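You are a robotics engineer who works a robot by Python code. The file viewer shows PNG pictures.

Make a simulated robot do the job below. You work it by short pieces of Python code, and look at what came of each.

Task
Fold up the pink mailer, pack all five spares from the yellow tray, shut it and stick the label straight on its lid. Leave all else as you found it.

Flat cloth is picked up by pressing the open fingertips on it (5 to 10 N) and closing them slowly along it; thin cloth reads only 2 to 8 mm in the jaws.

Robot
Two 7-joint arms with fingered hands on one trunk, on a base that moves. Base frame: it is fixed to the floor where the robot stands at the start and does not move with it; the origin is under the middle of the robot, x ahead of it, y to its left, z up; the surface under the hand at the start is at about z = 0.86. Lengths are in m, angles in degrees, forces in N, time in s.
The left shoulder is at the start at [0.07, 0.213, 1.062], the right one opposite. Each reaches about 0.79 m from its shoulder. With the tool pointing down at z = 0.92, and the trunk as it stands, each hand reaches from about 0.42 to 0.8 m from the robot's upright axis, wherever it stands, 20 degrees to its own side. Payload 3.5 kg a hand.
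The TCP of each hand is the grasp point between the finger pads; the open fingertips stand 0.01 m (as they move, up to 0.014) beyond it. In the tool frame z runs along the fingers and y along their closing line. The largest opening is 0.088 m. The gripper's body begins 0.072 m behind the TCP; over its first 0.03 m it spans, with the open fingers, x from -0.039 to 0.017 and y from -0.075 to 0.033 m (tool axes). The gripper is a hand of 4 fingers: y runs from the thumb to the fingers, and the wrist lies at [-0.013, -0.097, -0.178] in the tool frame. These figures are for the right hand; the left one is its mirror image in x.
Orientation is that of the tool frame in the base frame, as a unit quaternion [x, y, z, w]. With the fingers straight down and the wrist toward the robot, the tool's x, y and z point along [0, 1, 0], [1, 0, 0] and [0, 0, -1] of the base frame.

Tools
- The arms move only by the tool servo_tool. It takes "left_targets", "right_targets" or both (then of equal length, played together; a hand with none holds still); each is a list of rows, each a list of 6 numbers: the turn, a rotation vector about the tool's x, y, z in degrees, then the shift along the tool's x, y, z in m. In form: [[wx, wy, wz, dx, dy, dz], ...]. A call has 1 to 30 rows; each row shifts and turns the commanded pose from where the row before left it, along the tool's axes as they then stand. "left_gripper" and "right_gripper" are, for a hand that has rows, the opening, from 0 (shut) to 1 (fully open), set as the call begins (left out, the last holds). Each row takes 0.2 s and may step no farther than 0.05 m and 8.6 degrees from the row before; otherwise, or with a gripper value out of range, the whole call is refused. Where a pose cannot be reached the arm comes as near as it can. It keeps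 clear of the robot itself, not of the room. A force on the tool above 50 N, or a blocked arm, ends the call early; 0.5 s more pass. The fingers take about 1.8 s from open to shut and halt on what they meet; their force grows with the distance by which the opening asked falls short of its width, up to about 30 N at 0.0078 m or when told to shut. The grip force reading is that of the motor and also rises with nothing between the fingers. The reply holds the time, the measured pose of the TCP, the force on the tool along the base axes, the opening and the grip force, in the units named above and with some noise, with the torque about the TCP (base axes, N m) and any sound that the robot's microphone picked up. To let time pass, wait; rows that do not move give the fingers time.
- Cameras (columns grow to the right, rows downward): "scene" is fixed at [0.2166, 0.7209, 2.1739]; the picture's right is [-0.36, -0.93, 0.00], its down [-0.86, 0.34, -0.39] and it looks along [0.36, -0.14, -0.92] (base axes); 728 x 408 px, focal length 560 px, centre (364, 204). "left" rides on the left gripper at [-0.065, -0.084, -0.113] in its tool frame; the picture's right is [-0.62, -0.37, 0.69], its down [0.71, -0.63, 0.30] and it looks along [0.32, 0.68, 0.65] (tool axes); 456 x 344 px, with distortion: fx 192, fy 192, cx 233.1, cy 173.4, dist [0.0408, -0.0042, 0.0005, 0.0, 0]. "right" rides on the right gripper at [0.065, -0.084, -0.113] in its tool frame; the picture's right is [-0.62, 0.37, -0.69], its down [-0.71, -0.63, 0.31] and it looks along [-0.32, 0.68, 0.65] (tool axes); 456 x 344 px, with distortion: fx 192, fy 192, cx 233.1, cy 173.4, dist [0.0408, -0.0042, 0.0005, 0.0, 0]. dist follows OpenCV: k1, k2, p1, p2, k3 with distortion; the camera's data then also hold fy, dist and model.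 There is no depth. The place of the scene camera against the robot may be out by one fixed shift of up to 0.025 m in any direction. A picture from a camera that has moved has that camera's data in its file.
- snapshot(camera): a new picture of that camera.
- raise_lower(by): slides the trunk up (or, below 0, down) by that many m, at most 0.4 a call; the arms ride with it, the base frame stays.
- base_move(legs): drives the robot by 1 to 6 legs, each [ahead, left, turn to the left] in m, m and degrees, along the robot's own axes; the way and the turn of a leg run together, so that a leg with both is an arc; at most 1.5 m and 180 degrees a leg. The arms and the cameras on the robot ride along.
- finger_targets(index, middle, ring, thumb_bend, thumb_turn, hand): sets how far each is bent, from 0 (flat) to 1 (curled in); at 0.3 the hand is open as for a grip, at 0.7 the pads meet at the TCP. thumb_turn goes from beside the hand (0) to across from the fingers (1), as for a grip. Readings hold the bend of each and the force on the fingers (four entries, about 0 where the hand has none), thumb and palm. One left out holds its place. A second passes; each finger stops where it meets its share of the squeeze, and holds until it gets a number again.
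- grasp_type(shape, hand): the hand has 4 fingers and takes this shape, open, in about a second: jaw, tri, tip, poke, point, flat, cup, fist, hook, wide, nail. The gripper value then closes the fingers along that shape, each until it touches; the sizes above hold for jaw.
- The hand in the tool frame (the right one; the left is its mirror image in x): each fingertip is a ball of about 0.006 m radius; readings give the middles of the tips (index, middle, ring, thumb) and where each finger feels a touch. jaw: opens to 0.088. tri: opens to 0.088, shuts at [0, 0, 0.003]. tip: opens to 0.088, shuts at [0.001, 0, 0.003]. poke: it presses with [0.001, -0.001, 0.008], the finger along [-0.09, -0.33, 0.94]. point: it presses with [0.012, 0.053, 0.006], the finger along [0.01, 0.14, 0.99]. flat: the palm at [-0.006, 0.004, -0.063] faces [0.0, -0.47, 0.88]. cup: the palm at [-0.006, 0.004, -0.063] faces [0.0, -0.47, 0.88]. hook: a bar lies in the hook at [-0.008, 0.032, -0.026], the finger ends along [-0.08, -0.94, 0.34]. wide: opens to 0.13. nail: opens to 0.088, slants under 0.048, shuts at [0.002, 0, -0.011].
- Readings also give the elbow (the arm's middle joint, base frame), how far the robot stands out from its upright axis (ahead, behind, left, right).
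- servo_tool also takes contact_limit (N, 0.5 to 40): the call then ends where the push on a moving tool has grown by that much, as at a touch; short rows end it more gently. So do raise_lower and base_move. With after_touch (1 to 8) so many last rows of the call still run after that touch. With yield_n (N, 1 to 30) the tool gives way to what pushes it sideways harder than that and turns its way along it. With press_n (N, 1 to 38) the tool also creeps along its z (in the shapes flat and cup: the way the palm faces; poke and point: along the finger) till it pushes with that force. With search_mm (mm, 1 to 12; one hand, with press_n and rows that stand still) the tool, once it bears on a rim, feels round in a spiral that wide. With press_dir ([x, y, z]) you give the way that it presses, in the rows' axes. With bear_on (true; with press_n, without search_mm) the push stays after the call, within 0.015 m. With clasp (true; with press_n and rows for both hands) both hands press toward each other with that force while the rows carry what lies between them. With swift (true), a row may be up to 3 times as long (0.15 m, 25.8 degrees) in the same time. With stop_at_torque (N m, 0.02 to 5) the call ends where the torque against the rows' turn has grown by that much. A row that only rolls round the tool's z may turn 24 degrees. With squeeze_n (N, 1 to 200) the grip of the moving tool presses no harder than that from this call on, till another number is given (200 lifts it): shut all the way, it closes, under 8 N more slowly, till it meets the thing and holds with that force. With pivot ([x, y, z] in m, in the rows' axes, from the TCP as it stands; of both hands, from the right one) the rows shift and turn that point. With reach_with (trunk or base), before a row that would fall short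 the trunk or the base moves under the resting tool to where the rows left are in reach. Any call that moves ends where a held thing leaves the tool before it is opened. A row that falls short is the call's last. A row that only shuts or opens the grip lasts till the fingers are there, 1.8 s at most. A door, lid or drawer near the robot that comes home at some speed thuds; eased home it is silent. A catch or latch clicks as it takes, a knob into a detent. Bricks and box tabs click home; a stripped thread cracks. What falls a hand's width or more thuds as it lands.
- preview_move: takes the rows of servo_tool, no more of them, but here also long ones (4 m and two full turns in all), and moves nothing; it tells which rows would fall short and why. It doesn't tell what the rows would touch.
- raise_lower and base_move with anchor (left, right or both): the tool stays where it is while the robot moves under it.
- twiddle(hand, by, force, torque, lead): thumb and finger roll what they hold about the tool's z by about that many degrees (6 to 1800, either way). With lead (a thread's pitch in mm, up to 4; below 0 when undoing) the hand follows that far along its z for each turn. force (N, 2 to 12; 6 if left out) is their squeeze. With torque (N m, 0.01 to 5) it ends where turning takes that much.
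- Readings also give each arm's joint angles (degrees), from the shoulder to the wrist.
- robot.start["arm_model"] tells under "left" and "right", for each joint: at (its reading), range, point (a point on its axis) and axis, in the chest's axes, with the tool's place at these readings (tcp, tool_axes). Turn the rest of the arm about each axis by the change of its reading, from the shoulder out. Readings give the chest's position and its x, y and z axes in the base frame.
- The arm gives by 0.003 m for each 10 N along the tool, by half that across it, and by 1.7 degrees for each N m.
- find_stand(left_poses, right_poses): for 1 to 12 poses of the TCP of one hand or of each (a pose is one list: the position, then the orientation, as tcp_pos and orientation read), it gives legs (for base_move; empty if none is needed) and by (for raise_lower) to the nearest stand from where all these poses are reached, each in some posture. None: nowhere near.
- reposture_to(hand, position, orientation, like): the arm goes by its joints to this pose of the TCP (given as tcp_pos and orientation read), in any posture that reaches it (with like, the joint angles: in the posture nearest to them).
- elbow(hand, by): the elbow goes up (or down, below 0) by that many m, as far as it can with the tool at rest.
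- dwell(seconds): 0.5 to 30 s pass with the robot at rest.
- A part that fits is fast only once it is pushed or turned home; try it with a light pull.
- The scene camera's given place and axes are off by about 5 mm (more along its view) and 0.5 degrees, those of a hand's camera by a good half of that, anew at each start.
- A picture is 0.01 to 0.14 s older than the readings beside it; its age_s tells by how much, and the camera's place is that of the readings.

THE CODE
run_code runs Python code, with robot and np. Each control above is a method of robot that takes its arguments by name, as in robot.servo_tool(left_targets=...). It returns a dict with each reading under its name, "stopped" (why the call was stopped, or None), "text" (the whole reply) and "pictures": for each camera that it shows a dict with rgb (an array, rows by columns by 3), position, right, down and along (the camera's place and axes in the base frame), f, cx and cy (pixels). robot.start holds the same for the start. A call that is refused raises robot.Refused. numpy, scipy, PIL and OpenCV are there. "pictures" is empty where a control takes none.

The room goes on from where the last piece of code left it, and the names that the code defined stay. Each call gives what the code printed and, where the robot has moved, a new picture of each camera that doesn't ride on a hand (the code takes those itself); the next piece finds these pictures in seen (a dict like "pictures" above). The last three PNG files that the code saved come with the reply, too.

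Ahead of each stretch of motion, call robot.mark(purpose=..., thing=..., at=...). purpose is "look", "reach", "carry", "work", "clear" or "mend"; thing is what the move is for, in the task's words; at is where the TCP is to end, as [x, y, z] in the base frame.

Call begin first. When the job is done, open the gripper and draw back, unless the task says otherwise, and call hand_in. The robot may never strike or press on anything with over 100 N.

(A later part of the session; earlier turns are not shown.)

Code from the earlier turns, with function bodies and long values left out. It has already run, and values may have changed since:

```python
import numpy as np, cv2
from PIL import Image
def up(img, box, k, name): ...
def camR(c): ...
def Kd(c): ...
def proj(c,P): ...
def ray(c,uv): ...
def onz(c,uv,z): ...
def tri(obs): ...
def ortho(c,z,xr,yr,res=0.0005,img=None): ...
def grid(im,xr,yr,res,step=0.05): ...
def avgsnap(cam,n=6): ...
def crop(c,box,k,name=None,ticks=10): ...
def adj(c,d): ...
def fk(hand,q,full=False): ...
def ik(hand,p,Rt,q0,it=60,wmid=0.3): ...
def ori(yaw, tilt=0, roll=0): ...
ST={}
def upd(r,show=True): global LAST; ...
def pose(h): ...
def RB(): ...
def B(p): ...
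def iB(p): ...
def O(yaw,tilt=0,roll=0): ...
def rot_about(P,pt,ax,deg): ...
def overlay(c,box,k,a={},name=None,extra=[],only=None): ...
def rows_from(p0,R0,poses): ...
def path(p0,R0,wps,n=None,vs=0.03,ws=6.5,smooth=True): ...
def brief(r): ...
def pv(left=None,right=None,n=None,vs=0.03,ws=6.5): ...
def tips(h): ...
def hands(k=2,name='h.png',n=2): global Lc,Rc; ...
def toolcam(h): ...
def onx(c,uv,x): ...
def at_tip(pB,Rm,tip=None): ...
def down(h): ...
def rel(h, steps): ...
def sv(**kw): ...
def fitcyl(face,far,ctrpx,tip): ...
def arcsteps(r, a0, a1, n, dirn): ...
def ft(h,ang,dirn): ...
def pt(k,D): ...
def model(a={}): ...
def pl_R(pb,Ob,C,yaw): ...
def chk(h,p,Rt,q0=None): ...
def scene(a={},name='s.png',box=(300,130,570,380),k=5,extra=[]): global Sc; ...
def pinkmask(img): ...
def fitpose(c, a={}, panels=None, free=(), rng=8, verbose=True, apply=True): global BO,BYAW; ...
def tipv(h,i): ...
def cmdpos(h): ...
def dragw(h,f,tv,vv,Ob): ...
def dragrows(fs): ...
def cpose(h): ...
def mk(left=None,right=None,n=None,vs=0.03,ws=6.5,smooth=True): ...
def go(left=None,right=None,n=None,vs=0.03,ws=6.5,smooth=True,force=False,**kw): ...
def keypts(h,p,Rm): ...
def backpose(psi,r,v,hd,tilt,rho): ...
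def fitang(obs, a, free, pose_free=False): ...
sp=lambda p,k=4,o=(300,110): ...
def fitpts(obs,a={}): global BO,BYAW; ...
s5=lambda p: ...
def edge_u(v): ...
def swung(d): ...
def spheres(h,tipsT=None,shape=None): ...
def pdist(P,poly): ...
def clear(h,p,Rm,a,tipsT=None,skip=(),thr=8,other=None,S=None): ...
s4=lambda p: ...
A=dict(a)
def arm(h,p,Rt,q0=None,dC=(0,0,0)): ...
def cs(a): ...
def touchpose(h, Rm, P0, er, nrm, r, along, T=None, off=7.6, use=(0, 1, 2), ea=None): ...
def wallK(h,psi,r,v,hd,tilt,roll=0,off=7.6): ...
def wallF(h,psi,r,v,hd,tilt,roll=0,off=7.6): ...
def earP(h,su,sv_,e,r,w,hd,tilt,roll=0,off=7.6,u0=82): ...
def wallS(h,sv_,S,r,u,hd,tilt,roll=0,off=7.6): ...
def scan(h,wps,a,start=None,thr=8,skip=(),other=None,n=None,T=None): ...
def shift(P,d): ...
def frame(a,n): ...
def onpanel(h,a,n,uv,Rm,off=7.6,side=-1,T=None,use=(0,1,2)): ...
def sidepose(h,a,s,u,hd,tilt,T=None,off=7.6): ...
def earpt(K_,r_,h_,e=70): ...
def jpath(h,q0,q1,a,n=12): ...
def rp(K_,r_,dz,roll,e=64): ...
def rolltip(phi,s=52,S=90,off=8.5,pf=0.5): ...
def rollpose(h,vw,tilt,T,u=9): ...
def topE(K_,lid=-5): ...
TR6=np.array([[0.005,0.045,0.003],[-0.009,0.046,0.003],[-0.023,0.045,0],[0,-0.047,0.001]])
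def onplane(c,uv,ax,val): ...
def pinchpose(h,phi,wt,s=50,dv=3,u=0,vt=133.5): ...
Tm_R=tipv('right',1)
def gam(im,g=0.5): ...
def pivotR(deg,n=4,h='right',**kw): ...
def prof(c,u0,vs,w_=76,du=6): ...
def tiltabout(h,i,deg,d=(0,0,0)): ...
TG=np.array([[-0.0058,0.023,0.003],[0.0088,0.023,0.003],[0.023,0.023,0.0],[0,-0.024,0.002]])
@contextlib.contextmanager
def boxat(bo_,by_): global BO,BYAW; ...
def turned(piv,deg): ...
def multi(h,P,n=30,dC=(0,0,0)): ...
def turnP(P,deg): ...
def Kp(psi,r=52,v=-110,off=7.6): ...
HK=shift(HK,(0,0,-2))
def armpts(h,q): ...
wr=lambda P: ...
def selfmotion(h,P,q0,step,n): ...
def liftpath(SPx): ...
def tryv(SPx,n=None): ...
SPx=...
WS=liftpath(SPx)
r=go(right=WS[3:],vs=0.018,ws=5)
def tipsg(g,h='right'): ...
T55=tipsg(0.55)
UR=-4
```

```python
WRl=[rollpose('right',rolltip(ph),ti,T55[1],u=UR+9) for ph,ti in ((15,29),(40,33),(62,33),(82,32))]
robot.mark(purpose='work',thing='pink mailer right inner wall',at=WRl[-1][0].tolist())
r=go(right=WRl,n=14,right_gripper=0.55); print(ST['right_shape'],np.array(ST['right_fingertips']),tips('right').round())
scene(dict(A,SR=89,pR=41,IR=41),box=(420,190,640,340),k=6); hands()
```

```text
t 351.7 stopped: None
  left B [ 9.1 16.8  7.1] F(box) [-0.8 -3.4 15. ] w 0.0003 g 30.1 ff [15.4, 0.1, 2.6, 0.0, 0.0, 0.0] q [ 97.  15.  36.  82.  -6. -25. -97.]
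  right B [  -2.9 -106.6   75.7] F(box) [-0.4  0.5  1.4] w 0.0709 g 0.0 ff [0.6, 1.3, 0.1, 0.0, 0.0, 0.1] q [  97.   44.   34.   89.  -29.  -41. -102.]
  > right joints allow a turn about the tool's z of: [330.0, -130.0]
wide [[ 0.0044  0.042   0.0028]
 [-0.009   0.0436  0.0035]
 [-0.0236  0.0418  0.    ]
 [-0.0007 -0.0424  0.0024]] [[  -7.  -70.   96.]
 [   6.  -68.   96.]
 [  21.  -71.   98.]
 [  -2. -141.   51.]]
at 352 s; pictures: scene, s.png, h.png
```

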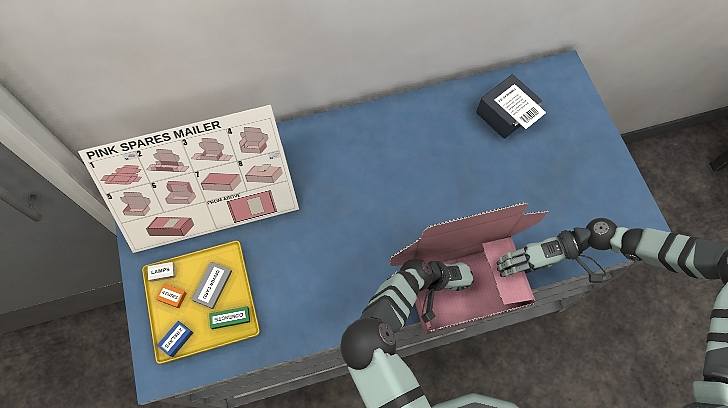

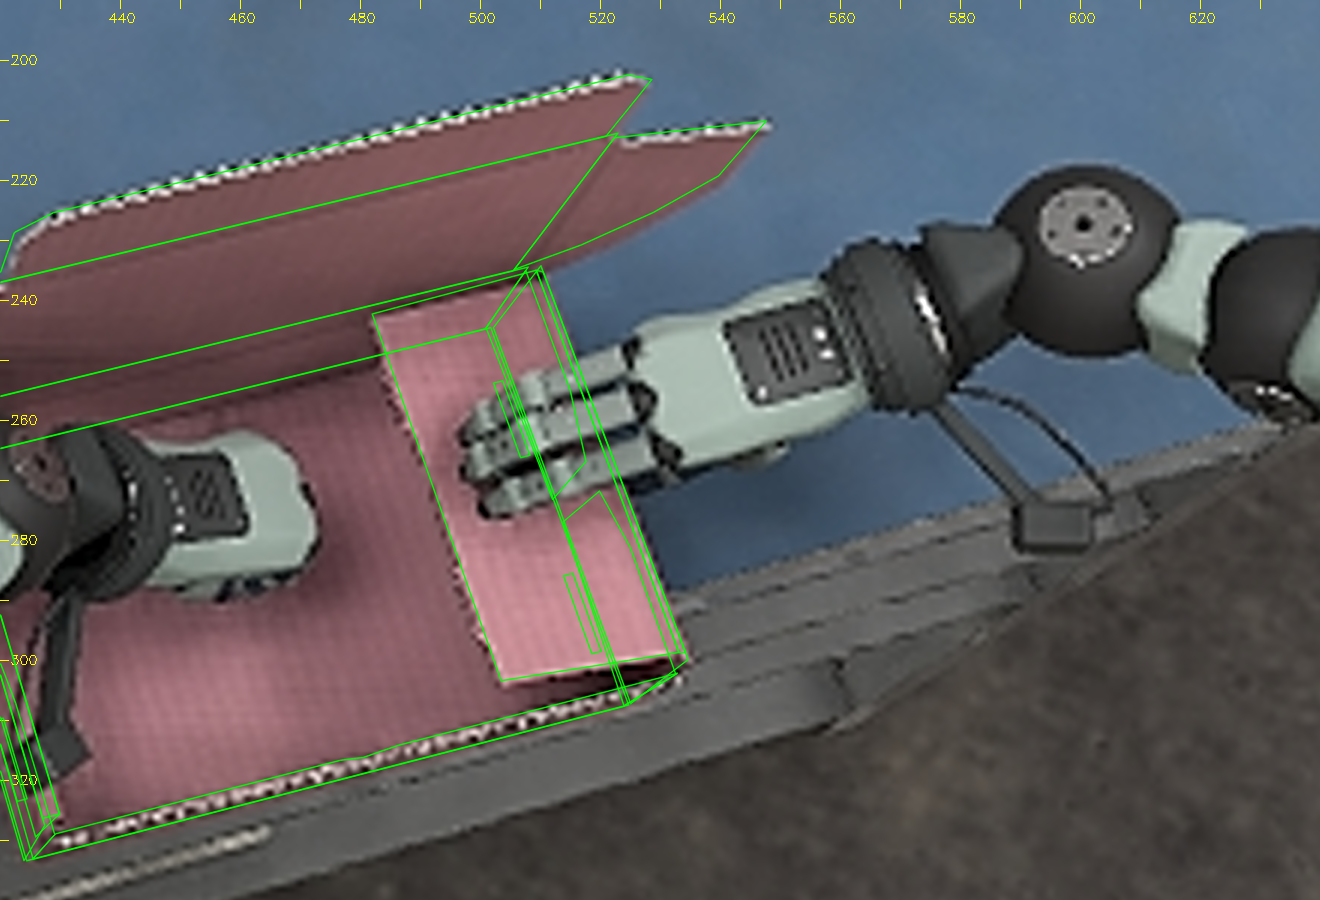

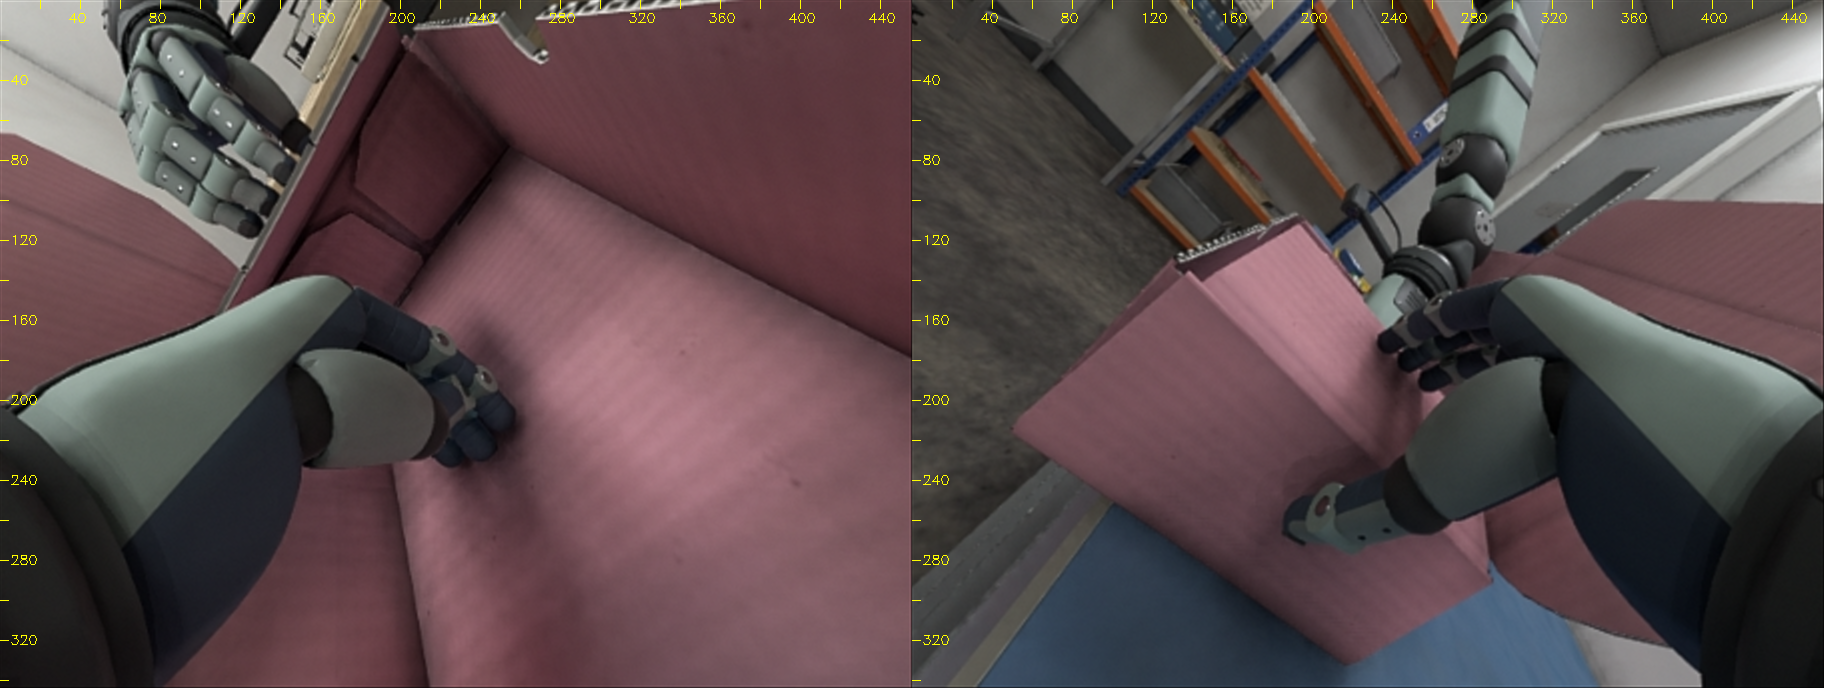

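```python
def tipsg(g,h='right'):
    y=0.0063+0.066*g; z=0.0033-0.0136*max(0,(g-0.55)/0.45)**2
    T=np.array([[0.005,y,z-0.0007],[-0.009,y+0.001,z],[-0.023,y,z-0.0034],[0,-y,z-0.001]]); return T*([1,1,1] if h=='right' else [-1,1,1])
steps=[pinchpose('right',ph,wt,s=s,u=UR,dv=1) for ph,wt,s in ((112,45,50),(146,35,52),(170,24,53))]
print([(iB(p[0][0]).round(),round(p[1],2),round(p[2])) for p in steps])
robot.mark(purpose='work',thing='pink mailer right inner wall',at=steps[-1][0][0].tolist())
for (P,g,ti),n in zip(steps[:2],(3,3)):
    r=go(right=[P],n=n,smooth=False,right_gripper=g); print(tips('right').round())
    if r['stopped'] or max(ST['right_finger forces'])>9: break
scene(dict(A,SR=89,pR=60,IR=86),box=(420,190,640,340),k=6); hands()
```

```text
[(array([  -4., -105.,   60.]), 0.39, 21), (array([  -4., -110.,   40.]), 0.27, 5), (array([  -4., -119.,   28.]), 0.13, 4)]
t 352.8 stopped: None
  left B [ 9.2 16.9  7.1] F(box) [-0.1 -2.7 16. ] w 0.0003 g 30.0 ff [15.3, 0.0, 2.7, 0.0, 0.0, 0.0] q [ 97.  15.  36.  82.  -6. -25. -97.]
  right B [  -3.3 -104.8   60.3] F(box) [ 0.4 -1.   1.8] w 0.0534 g 5.0 ff [1.7, 1.0, 0.2, 0.1, 3.1, 0.0] q [ 104.   39.   30.   93.  -18.  -34. -103.]
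  > right joints allow a turn about the tool's z of: [320.0, -130.0]
[[  -8.  -74.   69.]
 [   6.  -72.   69.]
 [  19.  -76.   71.]
 [  -4. -135.   46.]]
t 353.9 stopped: None
  left B [ 9.2 16.9  7.1] F(box) [-0.5 -2.3 15.3] w 0.0003 g 30.1 ff [15.6, 0.0, 2.4, 0.0, 0.0, 0.0] q [ 97.  15.  36.  82.  -6. -25. -97.]
  right B [  -3.7 -111.2   41.6] F(box) [0.6 0.1 2.4] w 0.0367 g 4.9 ff [3.0, 0.1, 0.1, 0.1, 2.3, 0.0] q [ 110.   30.   25.   96.   -8.  -26. -101.]
  > right joints allow a turn about the tool's z of: [320.0, -120.0]
[[  -8.  -88.   41.]
 [   6.  -85.   41.]
 [  20.  -85.   44.]
 [  -3. -134.   38.]]
at 355 s; pictures: scene, s.png, h.png
```

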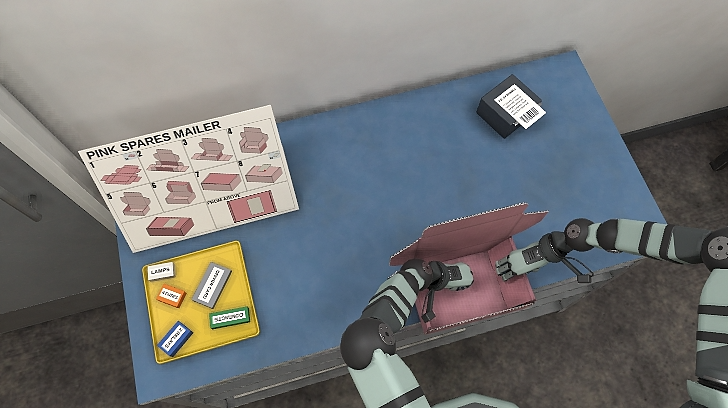

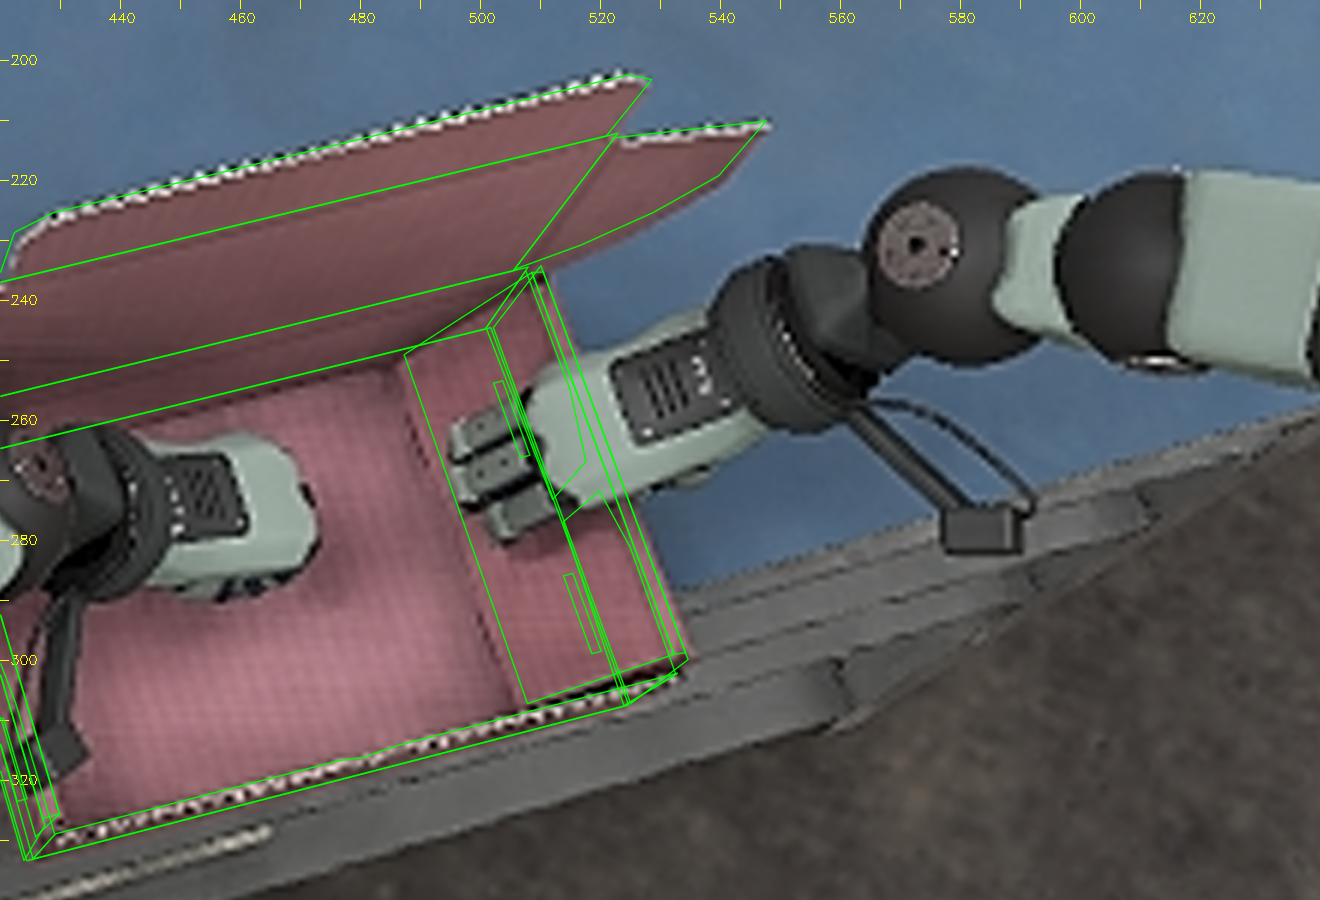

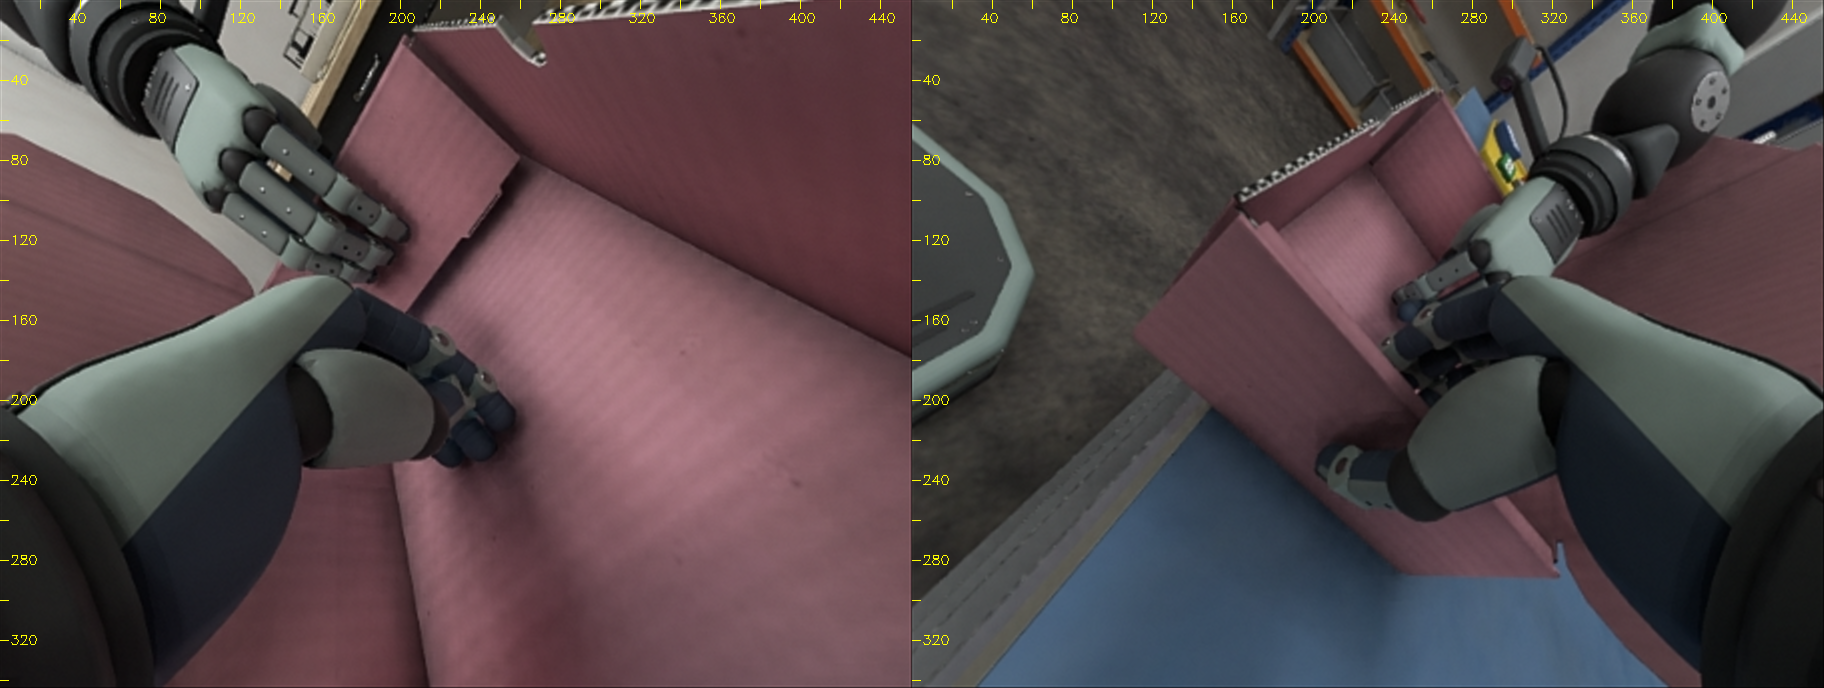

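```python
P,g,ti=pinchpose('right',170,24,s=53,u=UR,dv=0.5)
r=go(right=[P],n=3,smooth=False,right_gripper=g); print(tips('right').round(1),ST['right_touch'])
hands(); scene(dict(A,SR=89,pR=63,IR=107),box=(420,190,640,340),k=6)
```

```text
t 355.8 stopped: None
  left B [ 9.2 16.4  6.9] F(box) [-1.4 -1.5 16.3] w 0.0003 g 29.8 ff [15.9, 0.0, 3.5, 0.0, 0.0, 0.1] q [ 97.  15.  36.  82.  -6. -25. -97.]
  right B [  -1.9 -118.5   33.4] F(box) [ 1.1 -4.2 11.4] w 0.024 g 20.5 ff [10.5, 2.7, 0.0, 0.0, 16.8, 0.1] q [ 109.   30.   24.   95.   -8.  -26. -102.]
  > right joints allow a turn about the tool's z of: [280.0, -120.0]
[[  -6.8 -102.8   30.9]
 [   7.6 -102.    32.3]
 [  21.3 -101.8   35.8]
 [  -3.  -132.3   31.3]] [[0.0048, 0.0115, 0.0032], [-0.0099, 0.0119, 0.0021], None, [0.0017, -0.0098, 0.0005]]
at 356 s; pictures: scene, h.png, s.png
```

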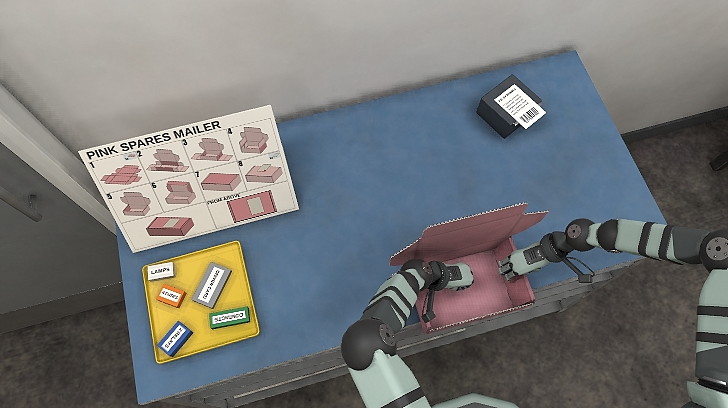

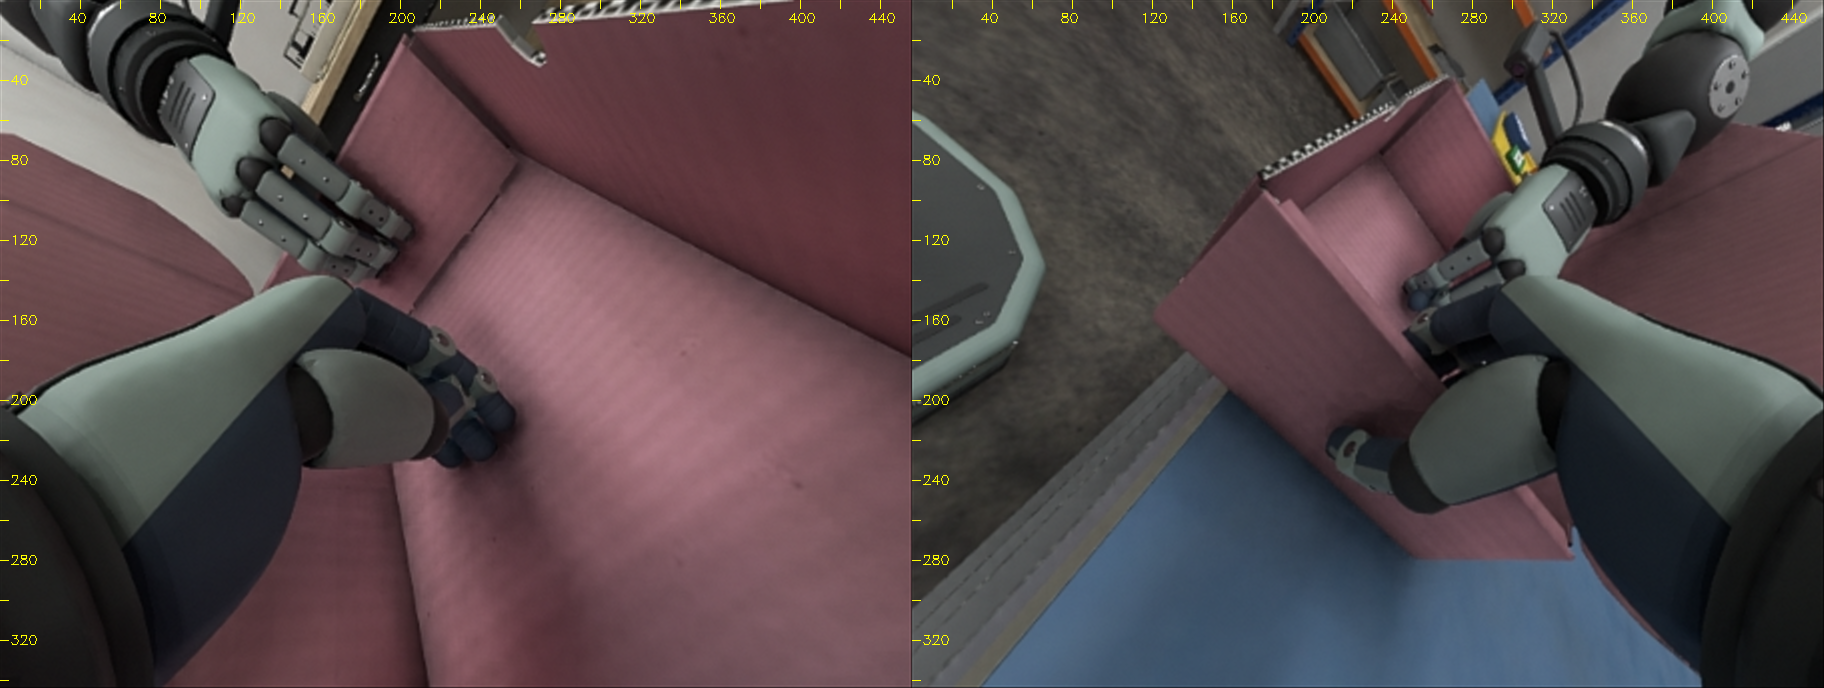

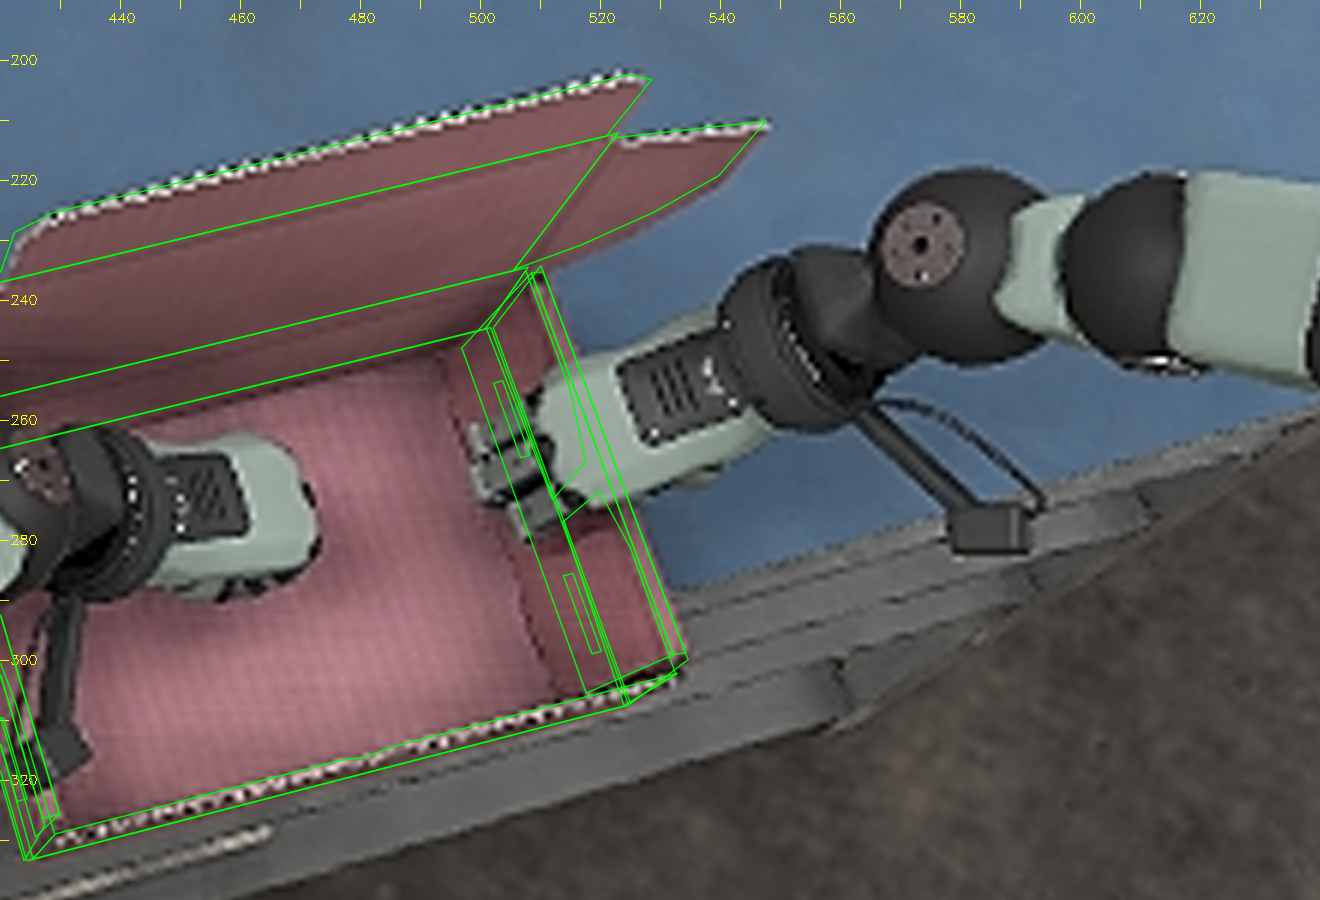

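```python
P2=at_tip([UR,-122.5,28.5],O(90,3),[0,0,0.003])
pc=cpose('right'); print(iB(pc[0]).round(1),iB(P[0]).round(1),iB(P2[0]).round(1))
rows=rows_from(*P,path(*P,[P2],3,smooth=False))+[[0]*6]
robot.mark(purpose='work',thing='pink mailer right inner wall',at=P2[0].tolist())
r=sv(right_targets=rows,right_gripper=0.0); print(tips('right').round(1),ST['right_touch'])
hands(); scene(dict(A,SR=89,pR=80,IR=98),box=(420,190,640,340),k=6)
```

```text
[  -3.3 -118.    29.1] [  -4.  -118.9   28.1] [  -4.  -122.7   31.5]
t 357.1 stopped: None
  left B [ 9.2 16.9  7.1] F(box) [ 0.  -3.4 14.5] w 0.0003 g 30.0 ff [16.0, 0.1, 1.9, 0.1, 0.0, 0.0] q [ 97.  15.  36.  82.  -6. -25. -97.]
  right B [  -4.8 -119.7   35. ] F(box) [-0.2  1.7  6.5] w 0.0205 g 30.0 ff [15.1, 6.1, 2.7, 0.0, 22.2, 0.0] q [ 110.   29.   24.   95.   -7.  -27. -102.]
  > right joints allow a turn about the tool's z of: [280.0, -120.0]
[[  -8.2 -103.3   32.6]
 [   4.6 -103.2   33.6]
 [  18.  -103.6   36.4]
 [  -4.4 -131.7   33.7]] [[0.0031, 0.0131, 0.0023], [-0.0103, 0.0129, 0.0031], [-0.0223, 0.0116, -0.0004], [0.0002, -0.0088, 0.0006]]
at 358 s; pictures: scene, h.png, s.png
```

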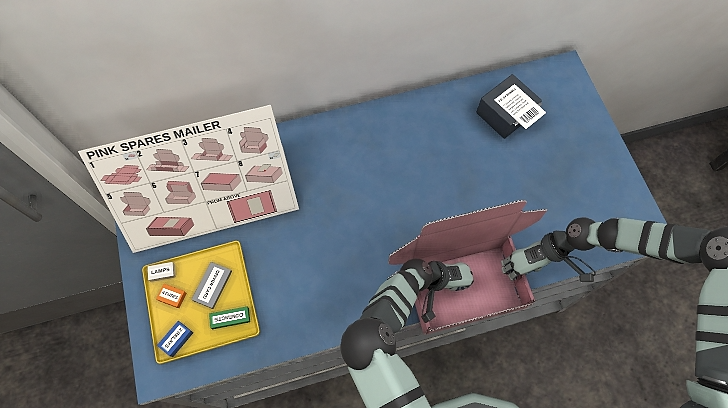

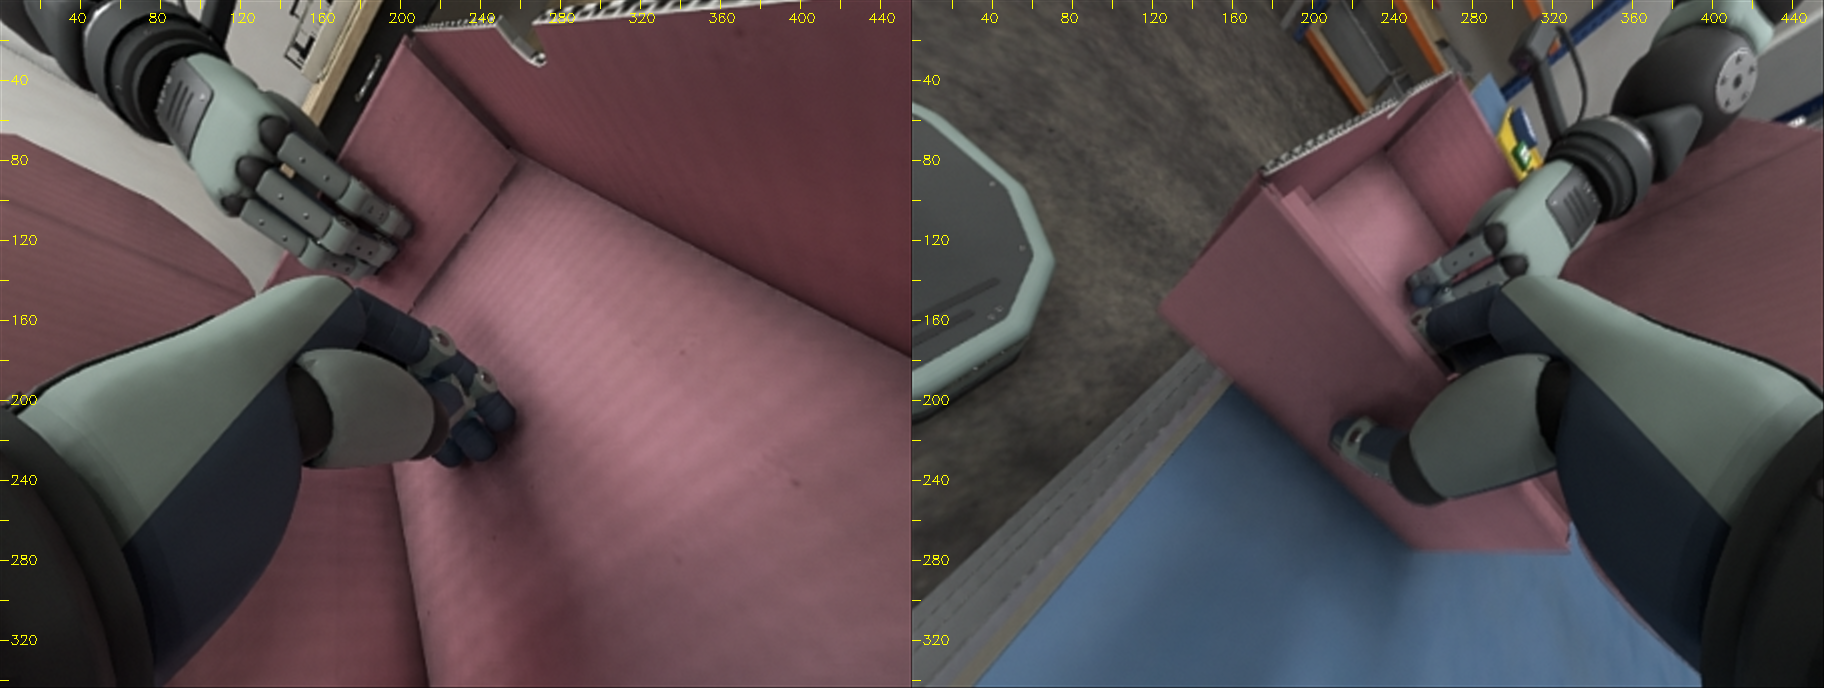

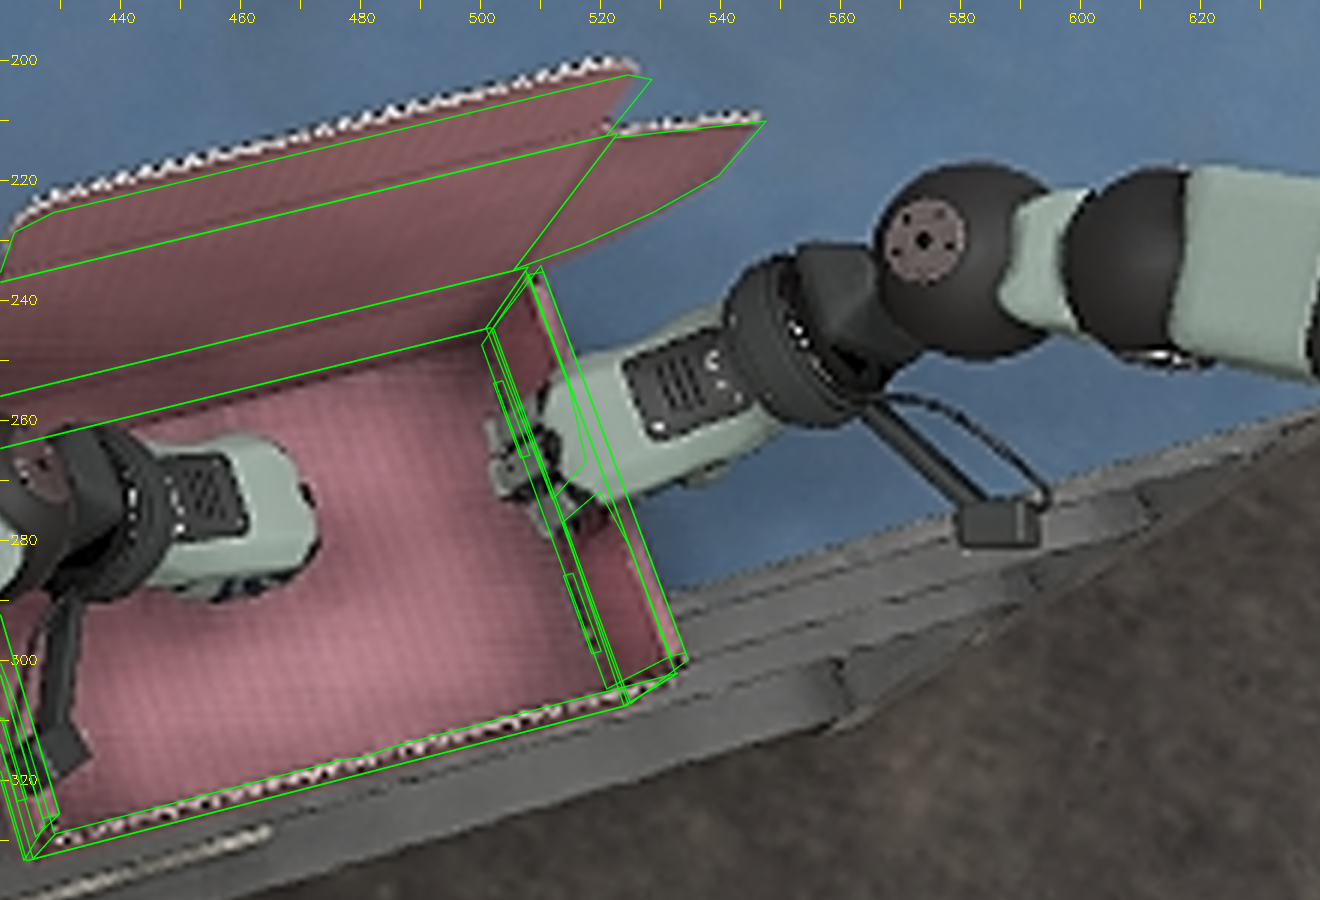

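```python
r=upd(robot.dwell(seconds=0.5),False); brief(r); print(tips('right').round(1),ST['right_touch'])
hands(); Lc=avgsnap('left',4); Rc=avgsnap('right',4)
a=dict(A,SR=89.5,pR=80,IR=100)
Image.fromarray(np.hstack([overlay(Lc,(150,10,290,160),6,a),crop(Lc,(150,10,290,160),6)])).save('l2.png')
Image.fromarray(np.hstack([overlay(Rc,(150,70,250,170),8,a),crop(Rc,(150,70,250,170),8)])).save('r.png')
```

```text
t 358.1 stopped: None
  left B [ 9.3 17.2  6.7] F(box) [-0.4 -1.2 14.1] w 0.0003 g 29.6 ff [14.3, 0.0, 3.9, 0.0, 0.0, 0.0] q [ 97.  15.  36.  82.  -6. -25. -97.]
  right B [  -3.9 -123.9   34. ] F(box) [-0.5 -4.   4.9] w 0.0111 g 29.5 ff [14.5, 4.8, 0.5, 0.0, 23.5, 0.1] q [ 110.   29.   24.   95.   -7.  -27. -102.]
[[  -9.  -116.6   32.8]
 [   6.5 -115.2   33. ]
 [  18.5 -113.5   36.8]
 [  -4.3 -130.9   32.3]] [[0.0051, 0.0069, 0.0026], [-0.0096, 0.0058, 0.0012], [-0.0218, 0.0055, -0.0013], [-0.0005, -0.0044, 0.0008]]
at 358 s; pictures: scene, h.png, l2.png, r.png
```

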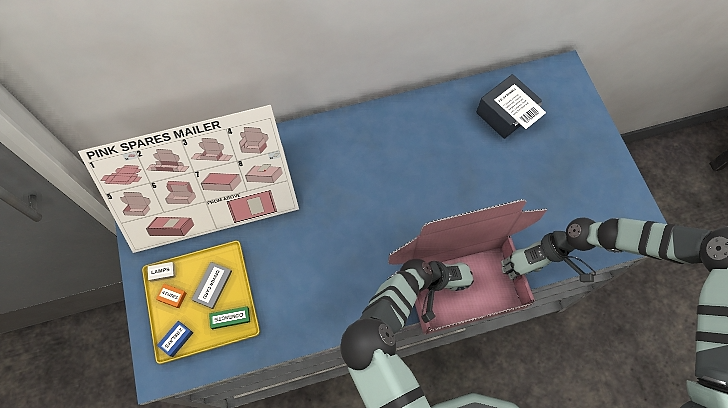

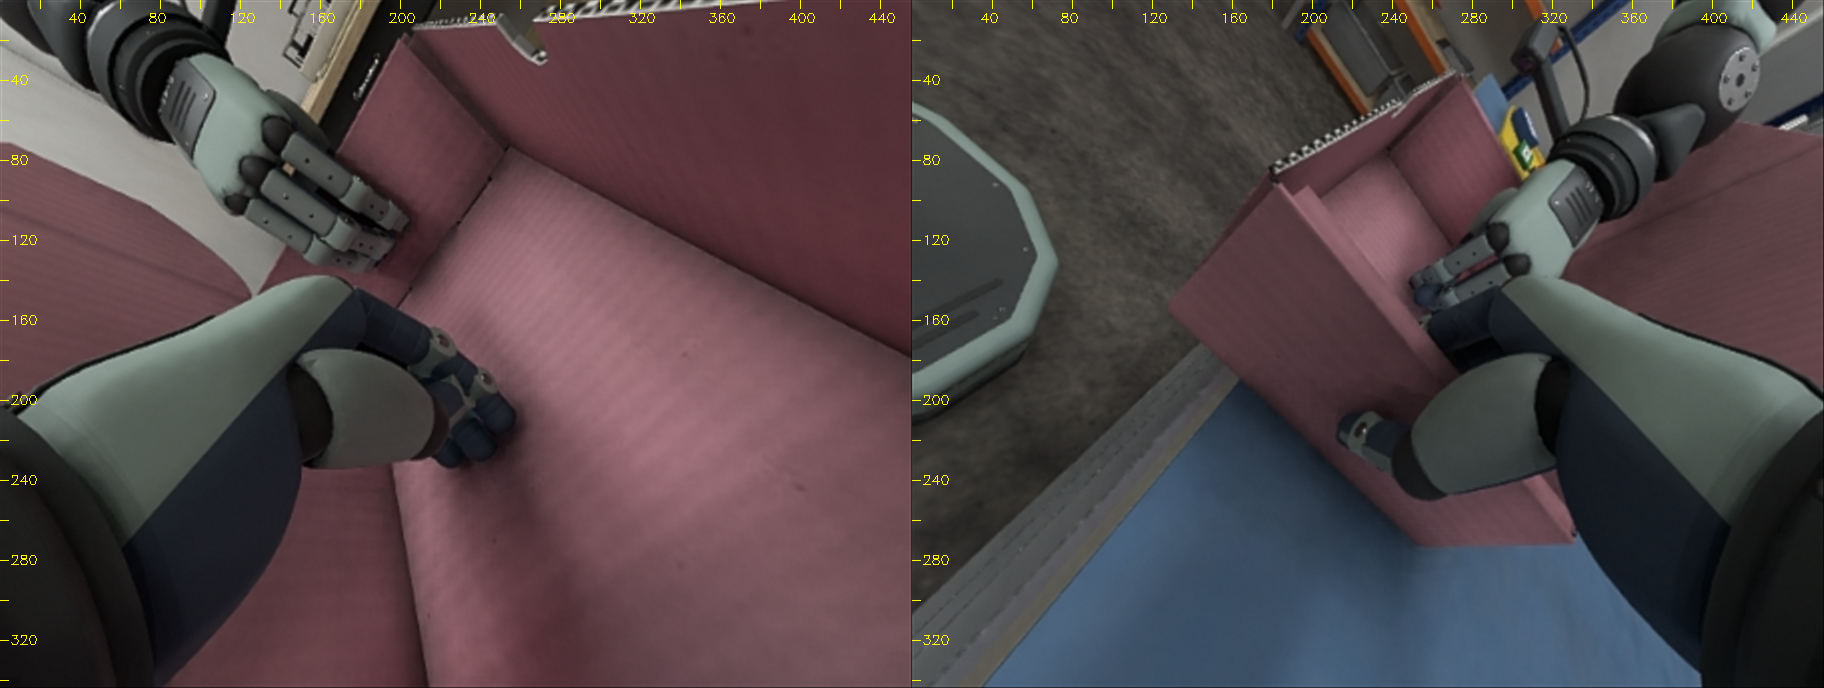

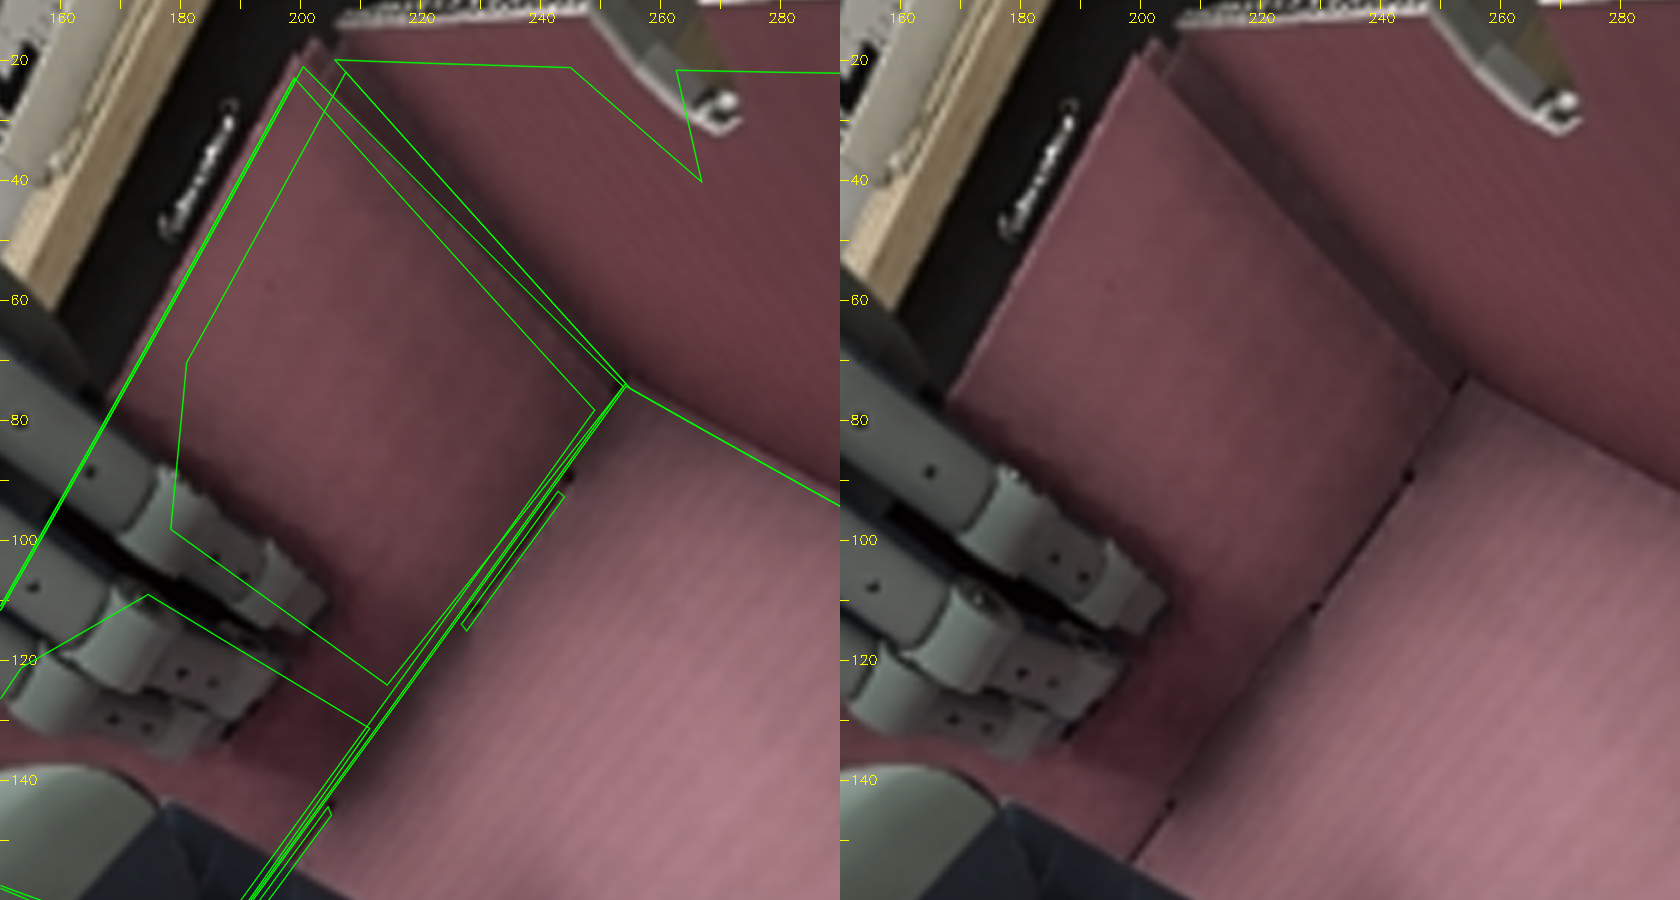

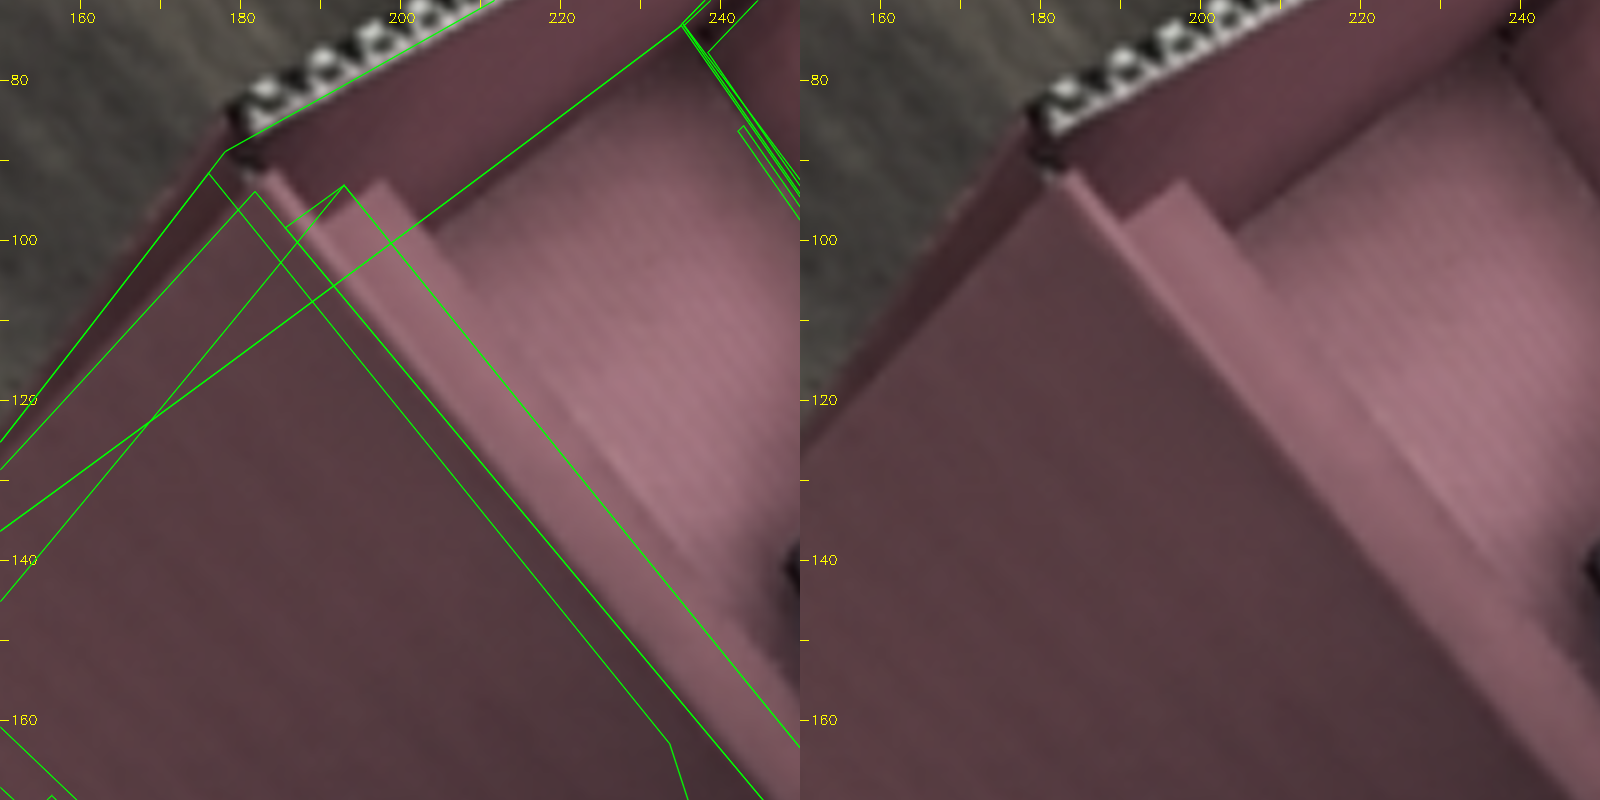

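```python
robot.mark(purpose='work',thing='pink mailer right inner wall',at=shift(pose('right'),(0,0,-3))[0].tolist())
r=sv(right_targets=[[0]*6]*6,press_n=20); print(tips('right').round(1),ST['right_touch'])
Lp_=Lc; Rp_=Rc; Lc=avgsnap('left',3); Rc=avgsnap('right',3)
Image.fromarray(np.hstack([crop(Lp_,(150,10,290,160),6),crop(Lc,(150,10,290,160),6)])).save('l2.png')
Image.fromarray(np.hstack([crop(Rp_,(150,70,250,170),8),crop(Rc,(150,70,250,170),8)])).save('r.png')
```

```text
t 359.4 stopped: None
  left B [ 9.6 16.8  5.4] F(box) [-0.6 -1.  16.2] w 0.0003 g 29.8 ff [15.2, 0.5, 4.8, 0.0, 0.0, 0.1] q [ 97.  15.  36.  81.  -6. -25. -97.]
  right B [  -3.1 -122.4   32.2] F(box) [-1.5 -7.8 19.4] w 0.0108 g 30.0 ff [15.1, 5.8, 2.1, 0.0, 31.5, 0.0] q [ 109.   29.   24.   94.   -8.  -27. -102.]
  > right joints allow a turn about the tool's z of: [280.0, -120.0]
[[  -8.2 -115.1   31. ]
 [   6.2 -113.1   31.8]
 [  19.4 -112.5   33.4]
 [  -4.5 -130.5   32.1]] [[0.0055, 0.0052, 0.0022], [-0.0088, 0.0059, -0.0003], [-0.0232, 0.0061, -0.0014], [0.0011, -0.0045, 0.0009]]
at 359 s; pictures: scene, l2.png, r.png
```

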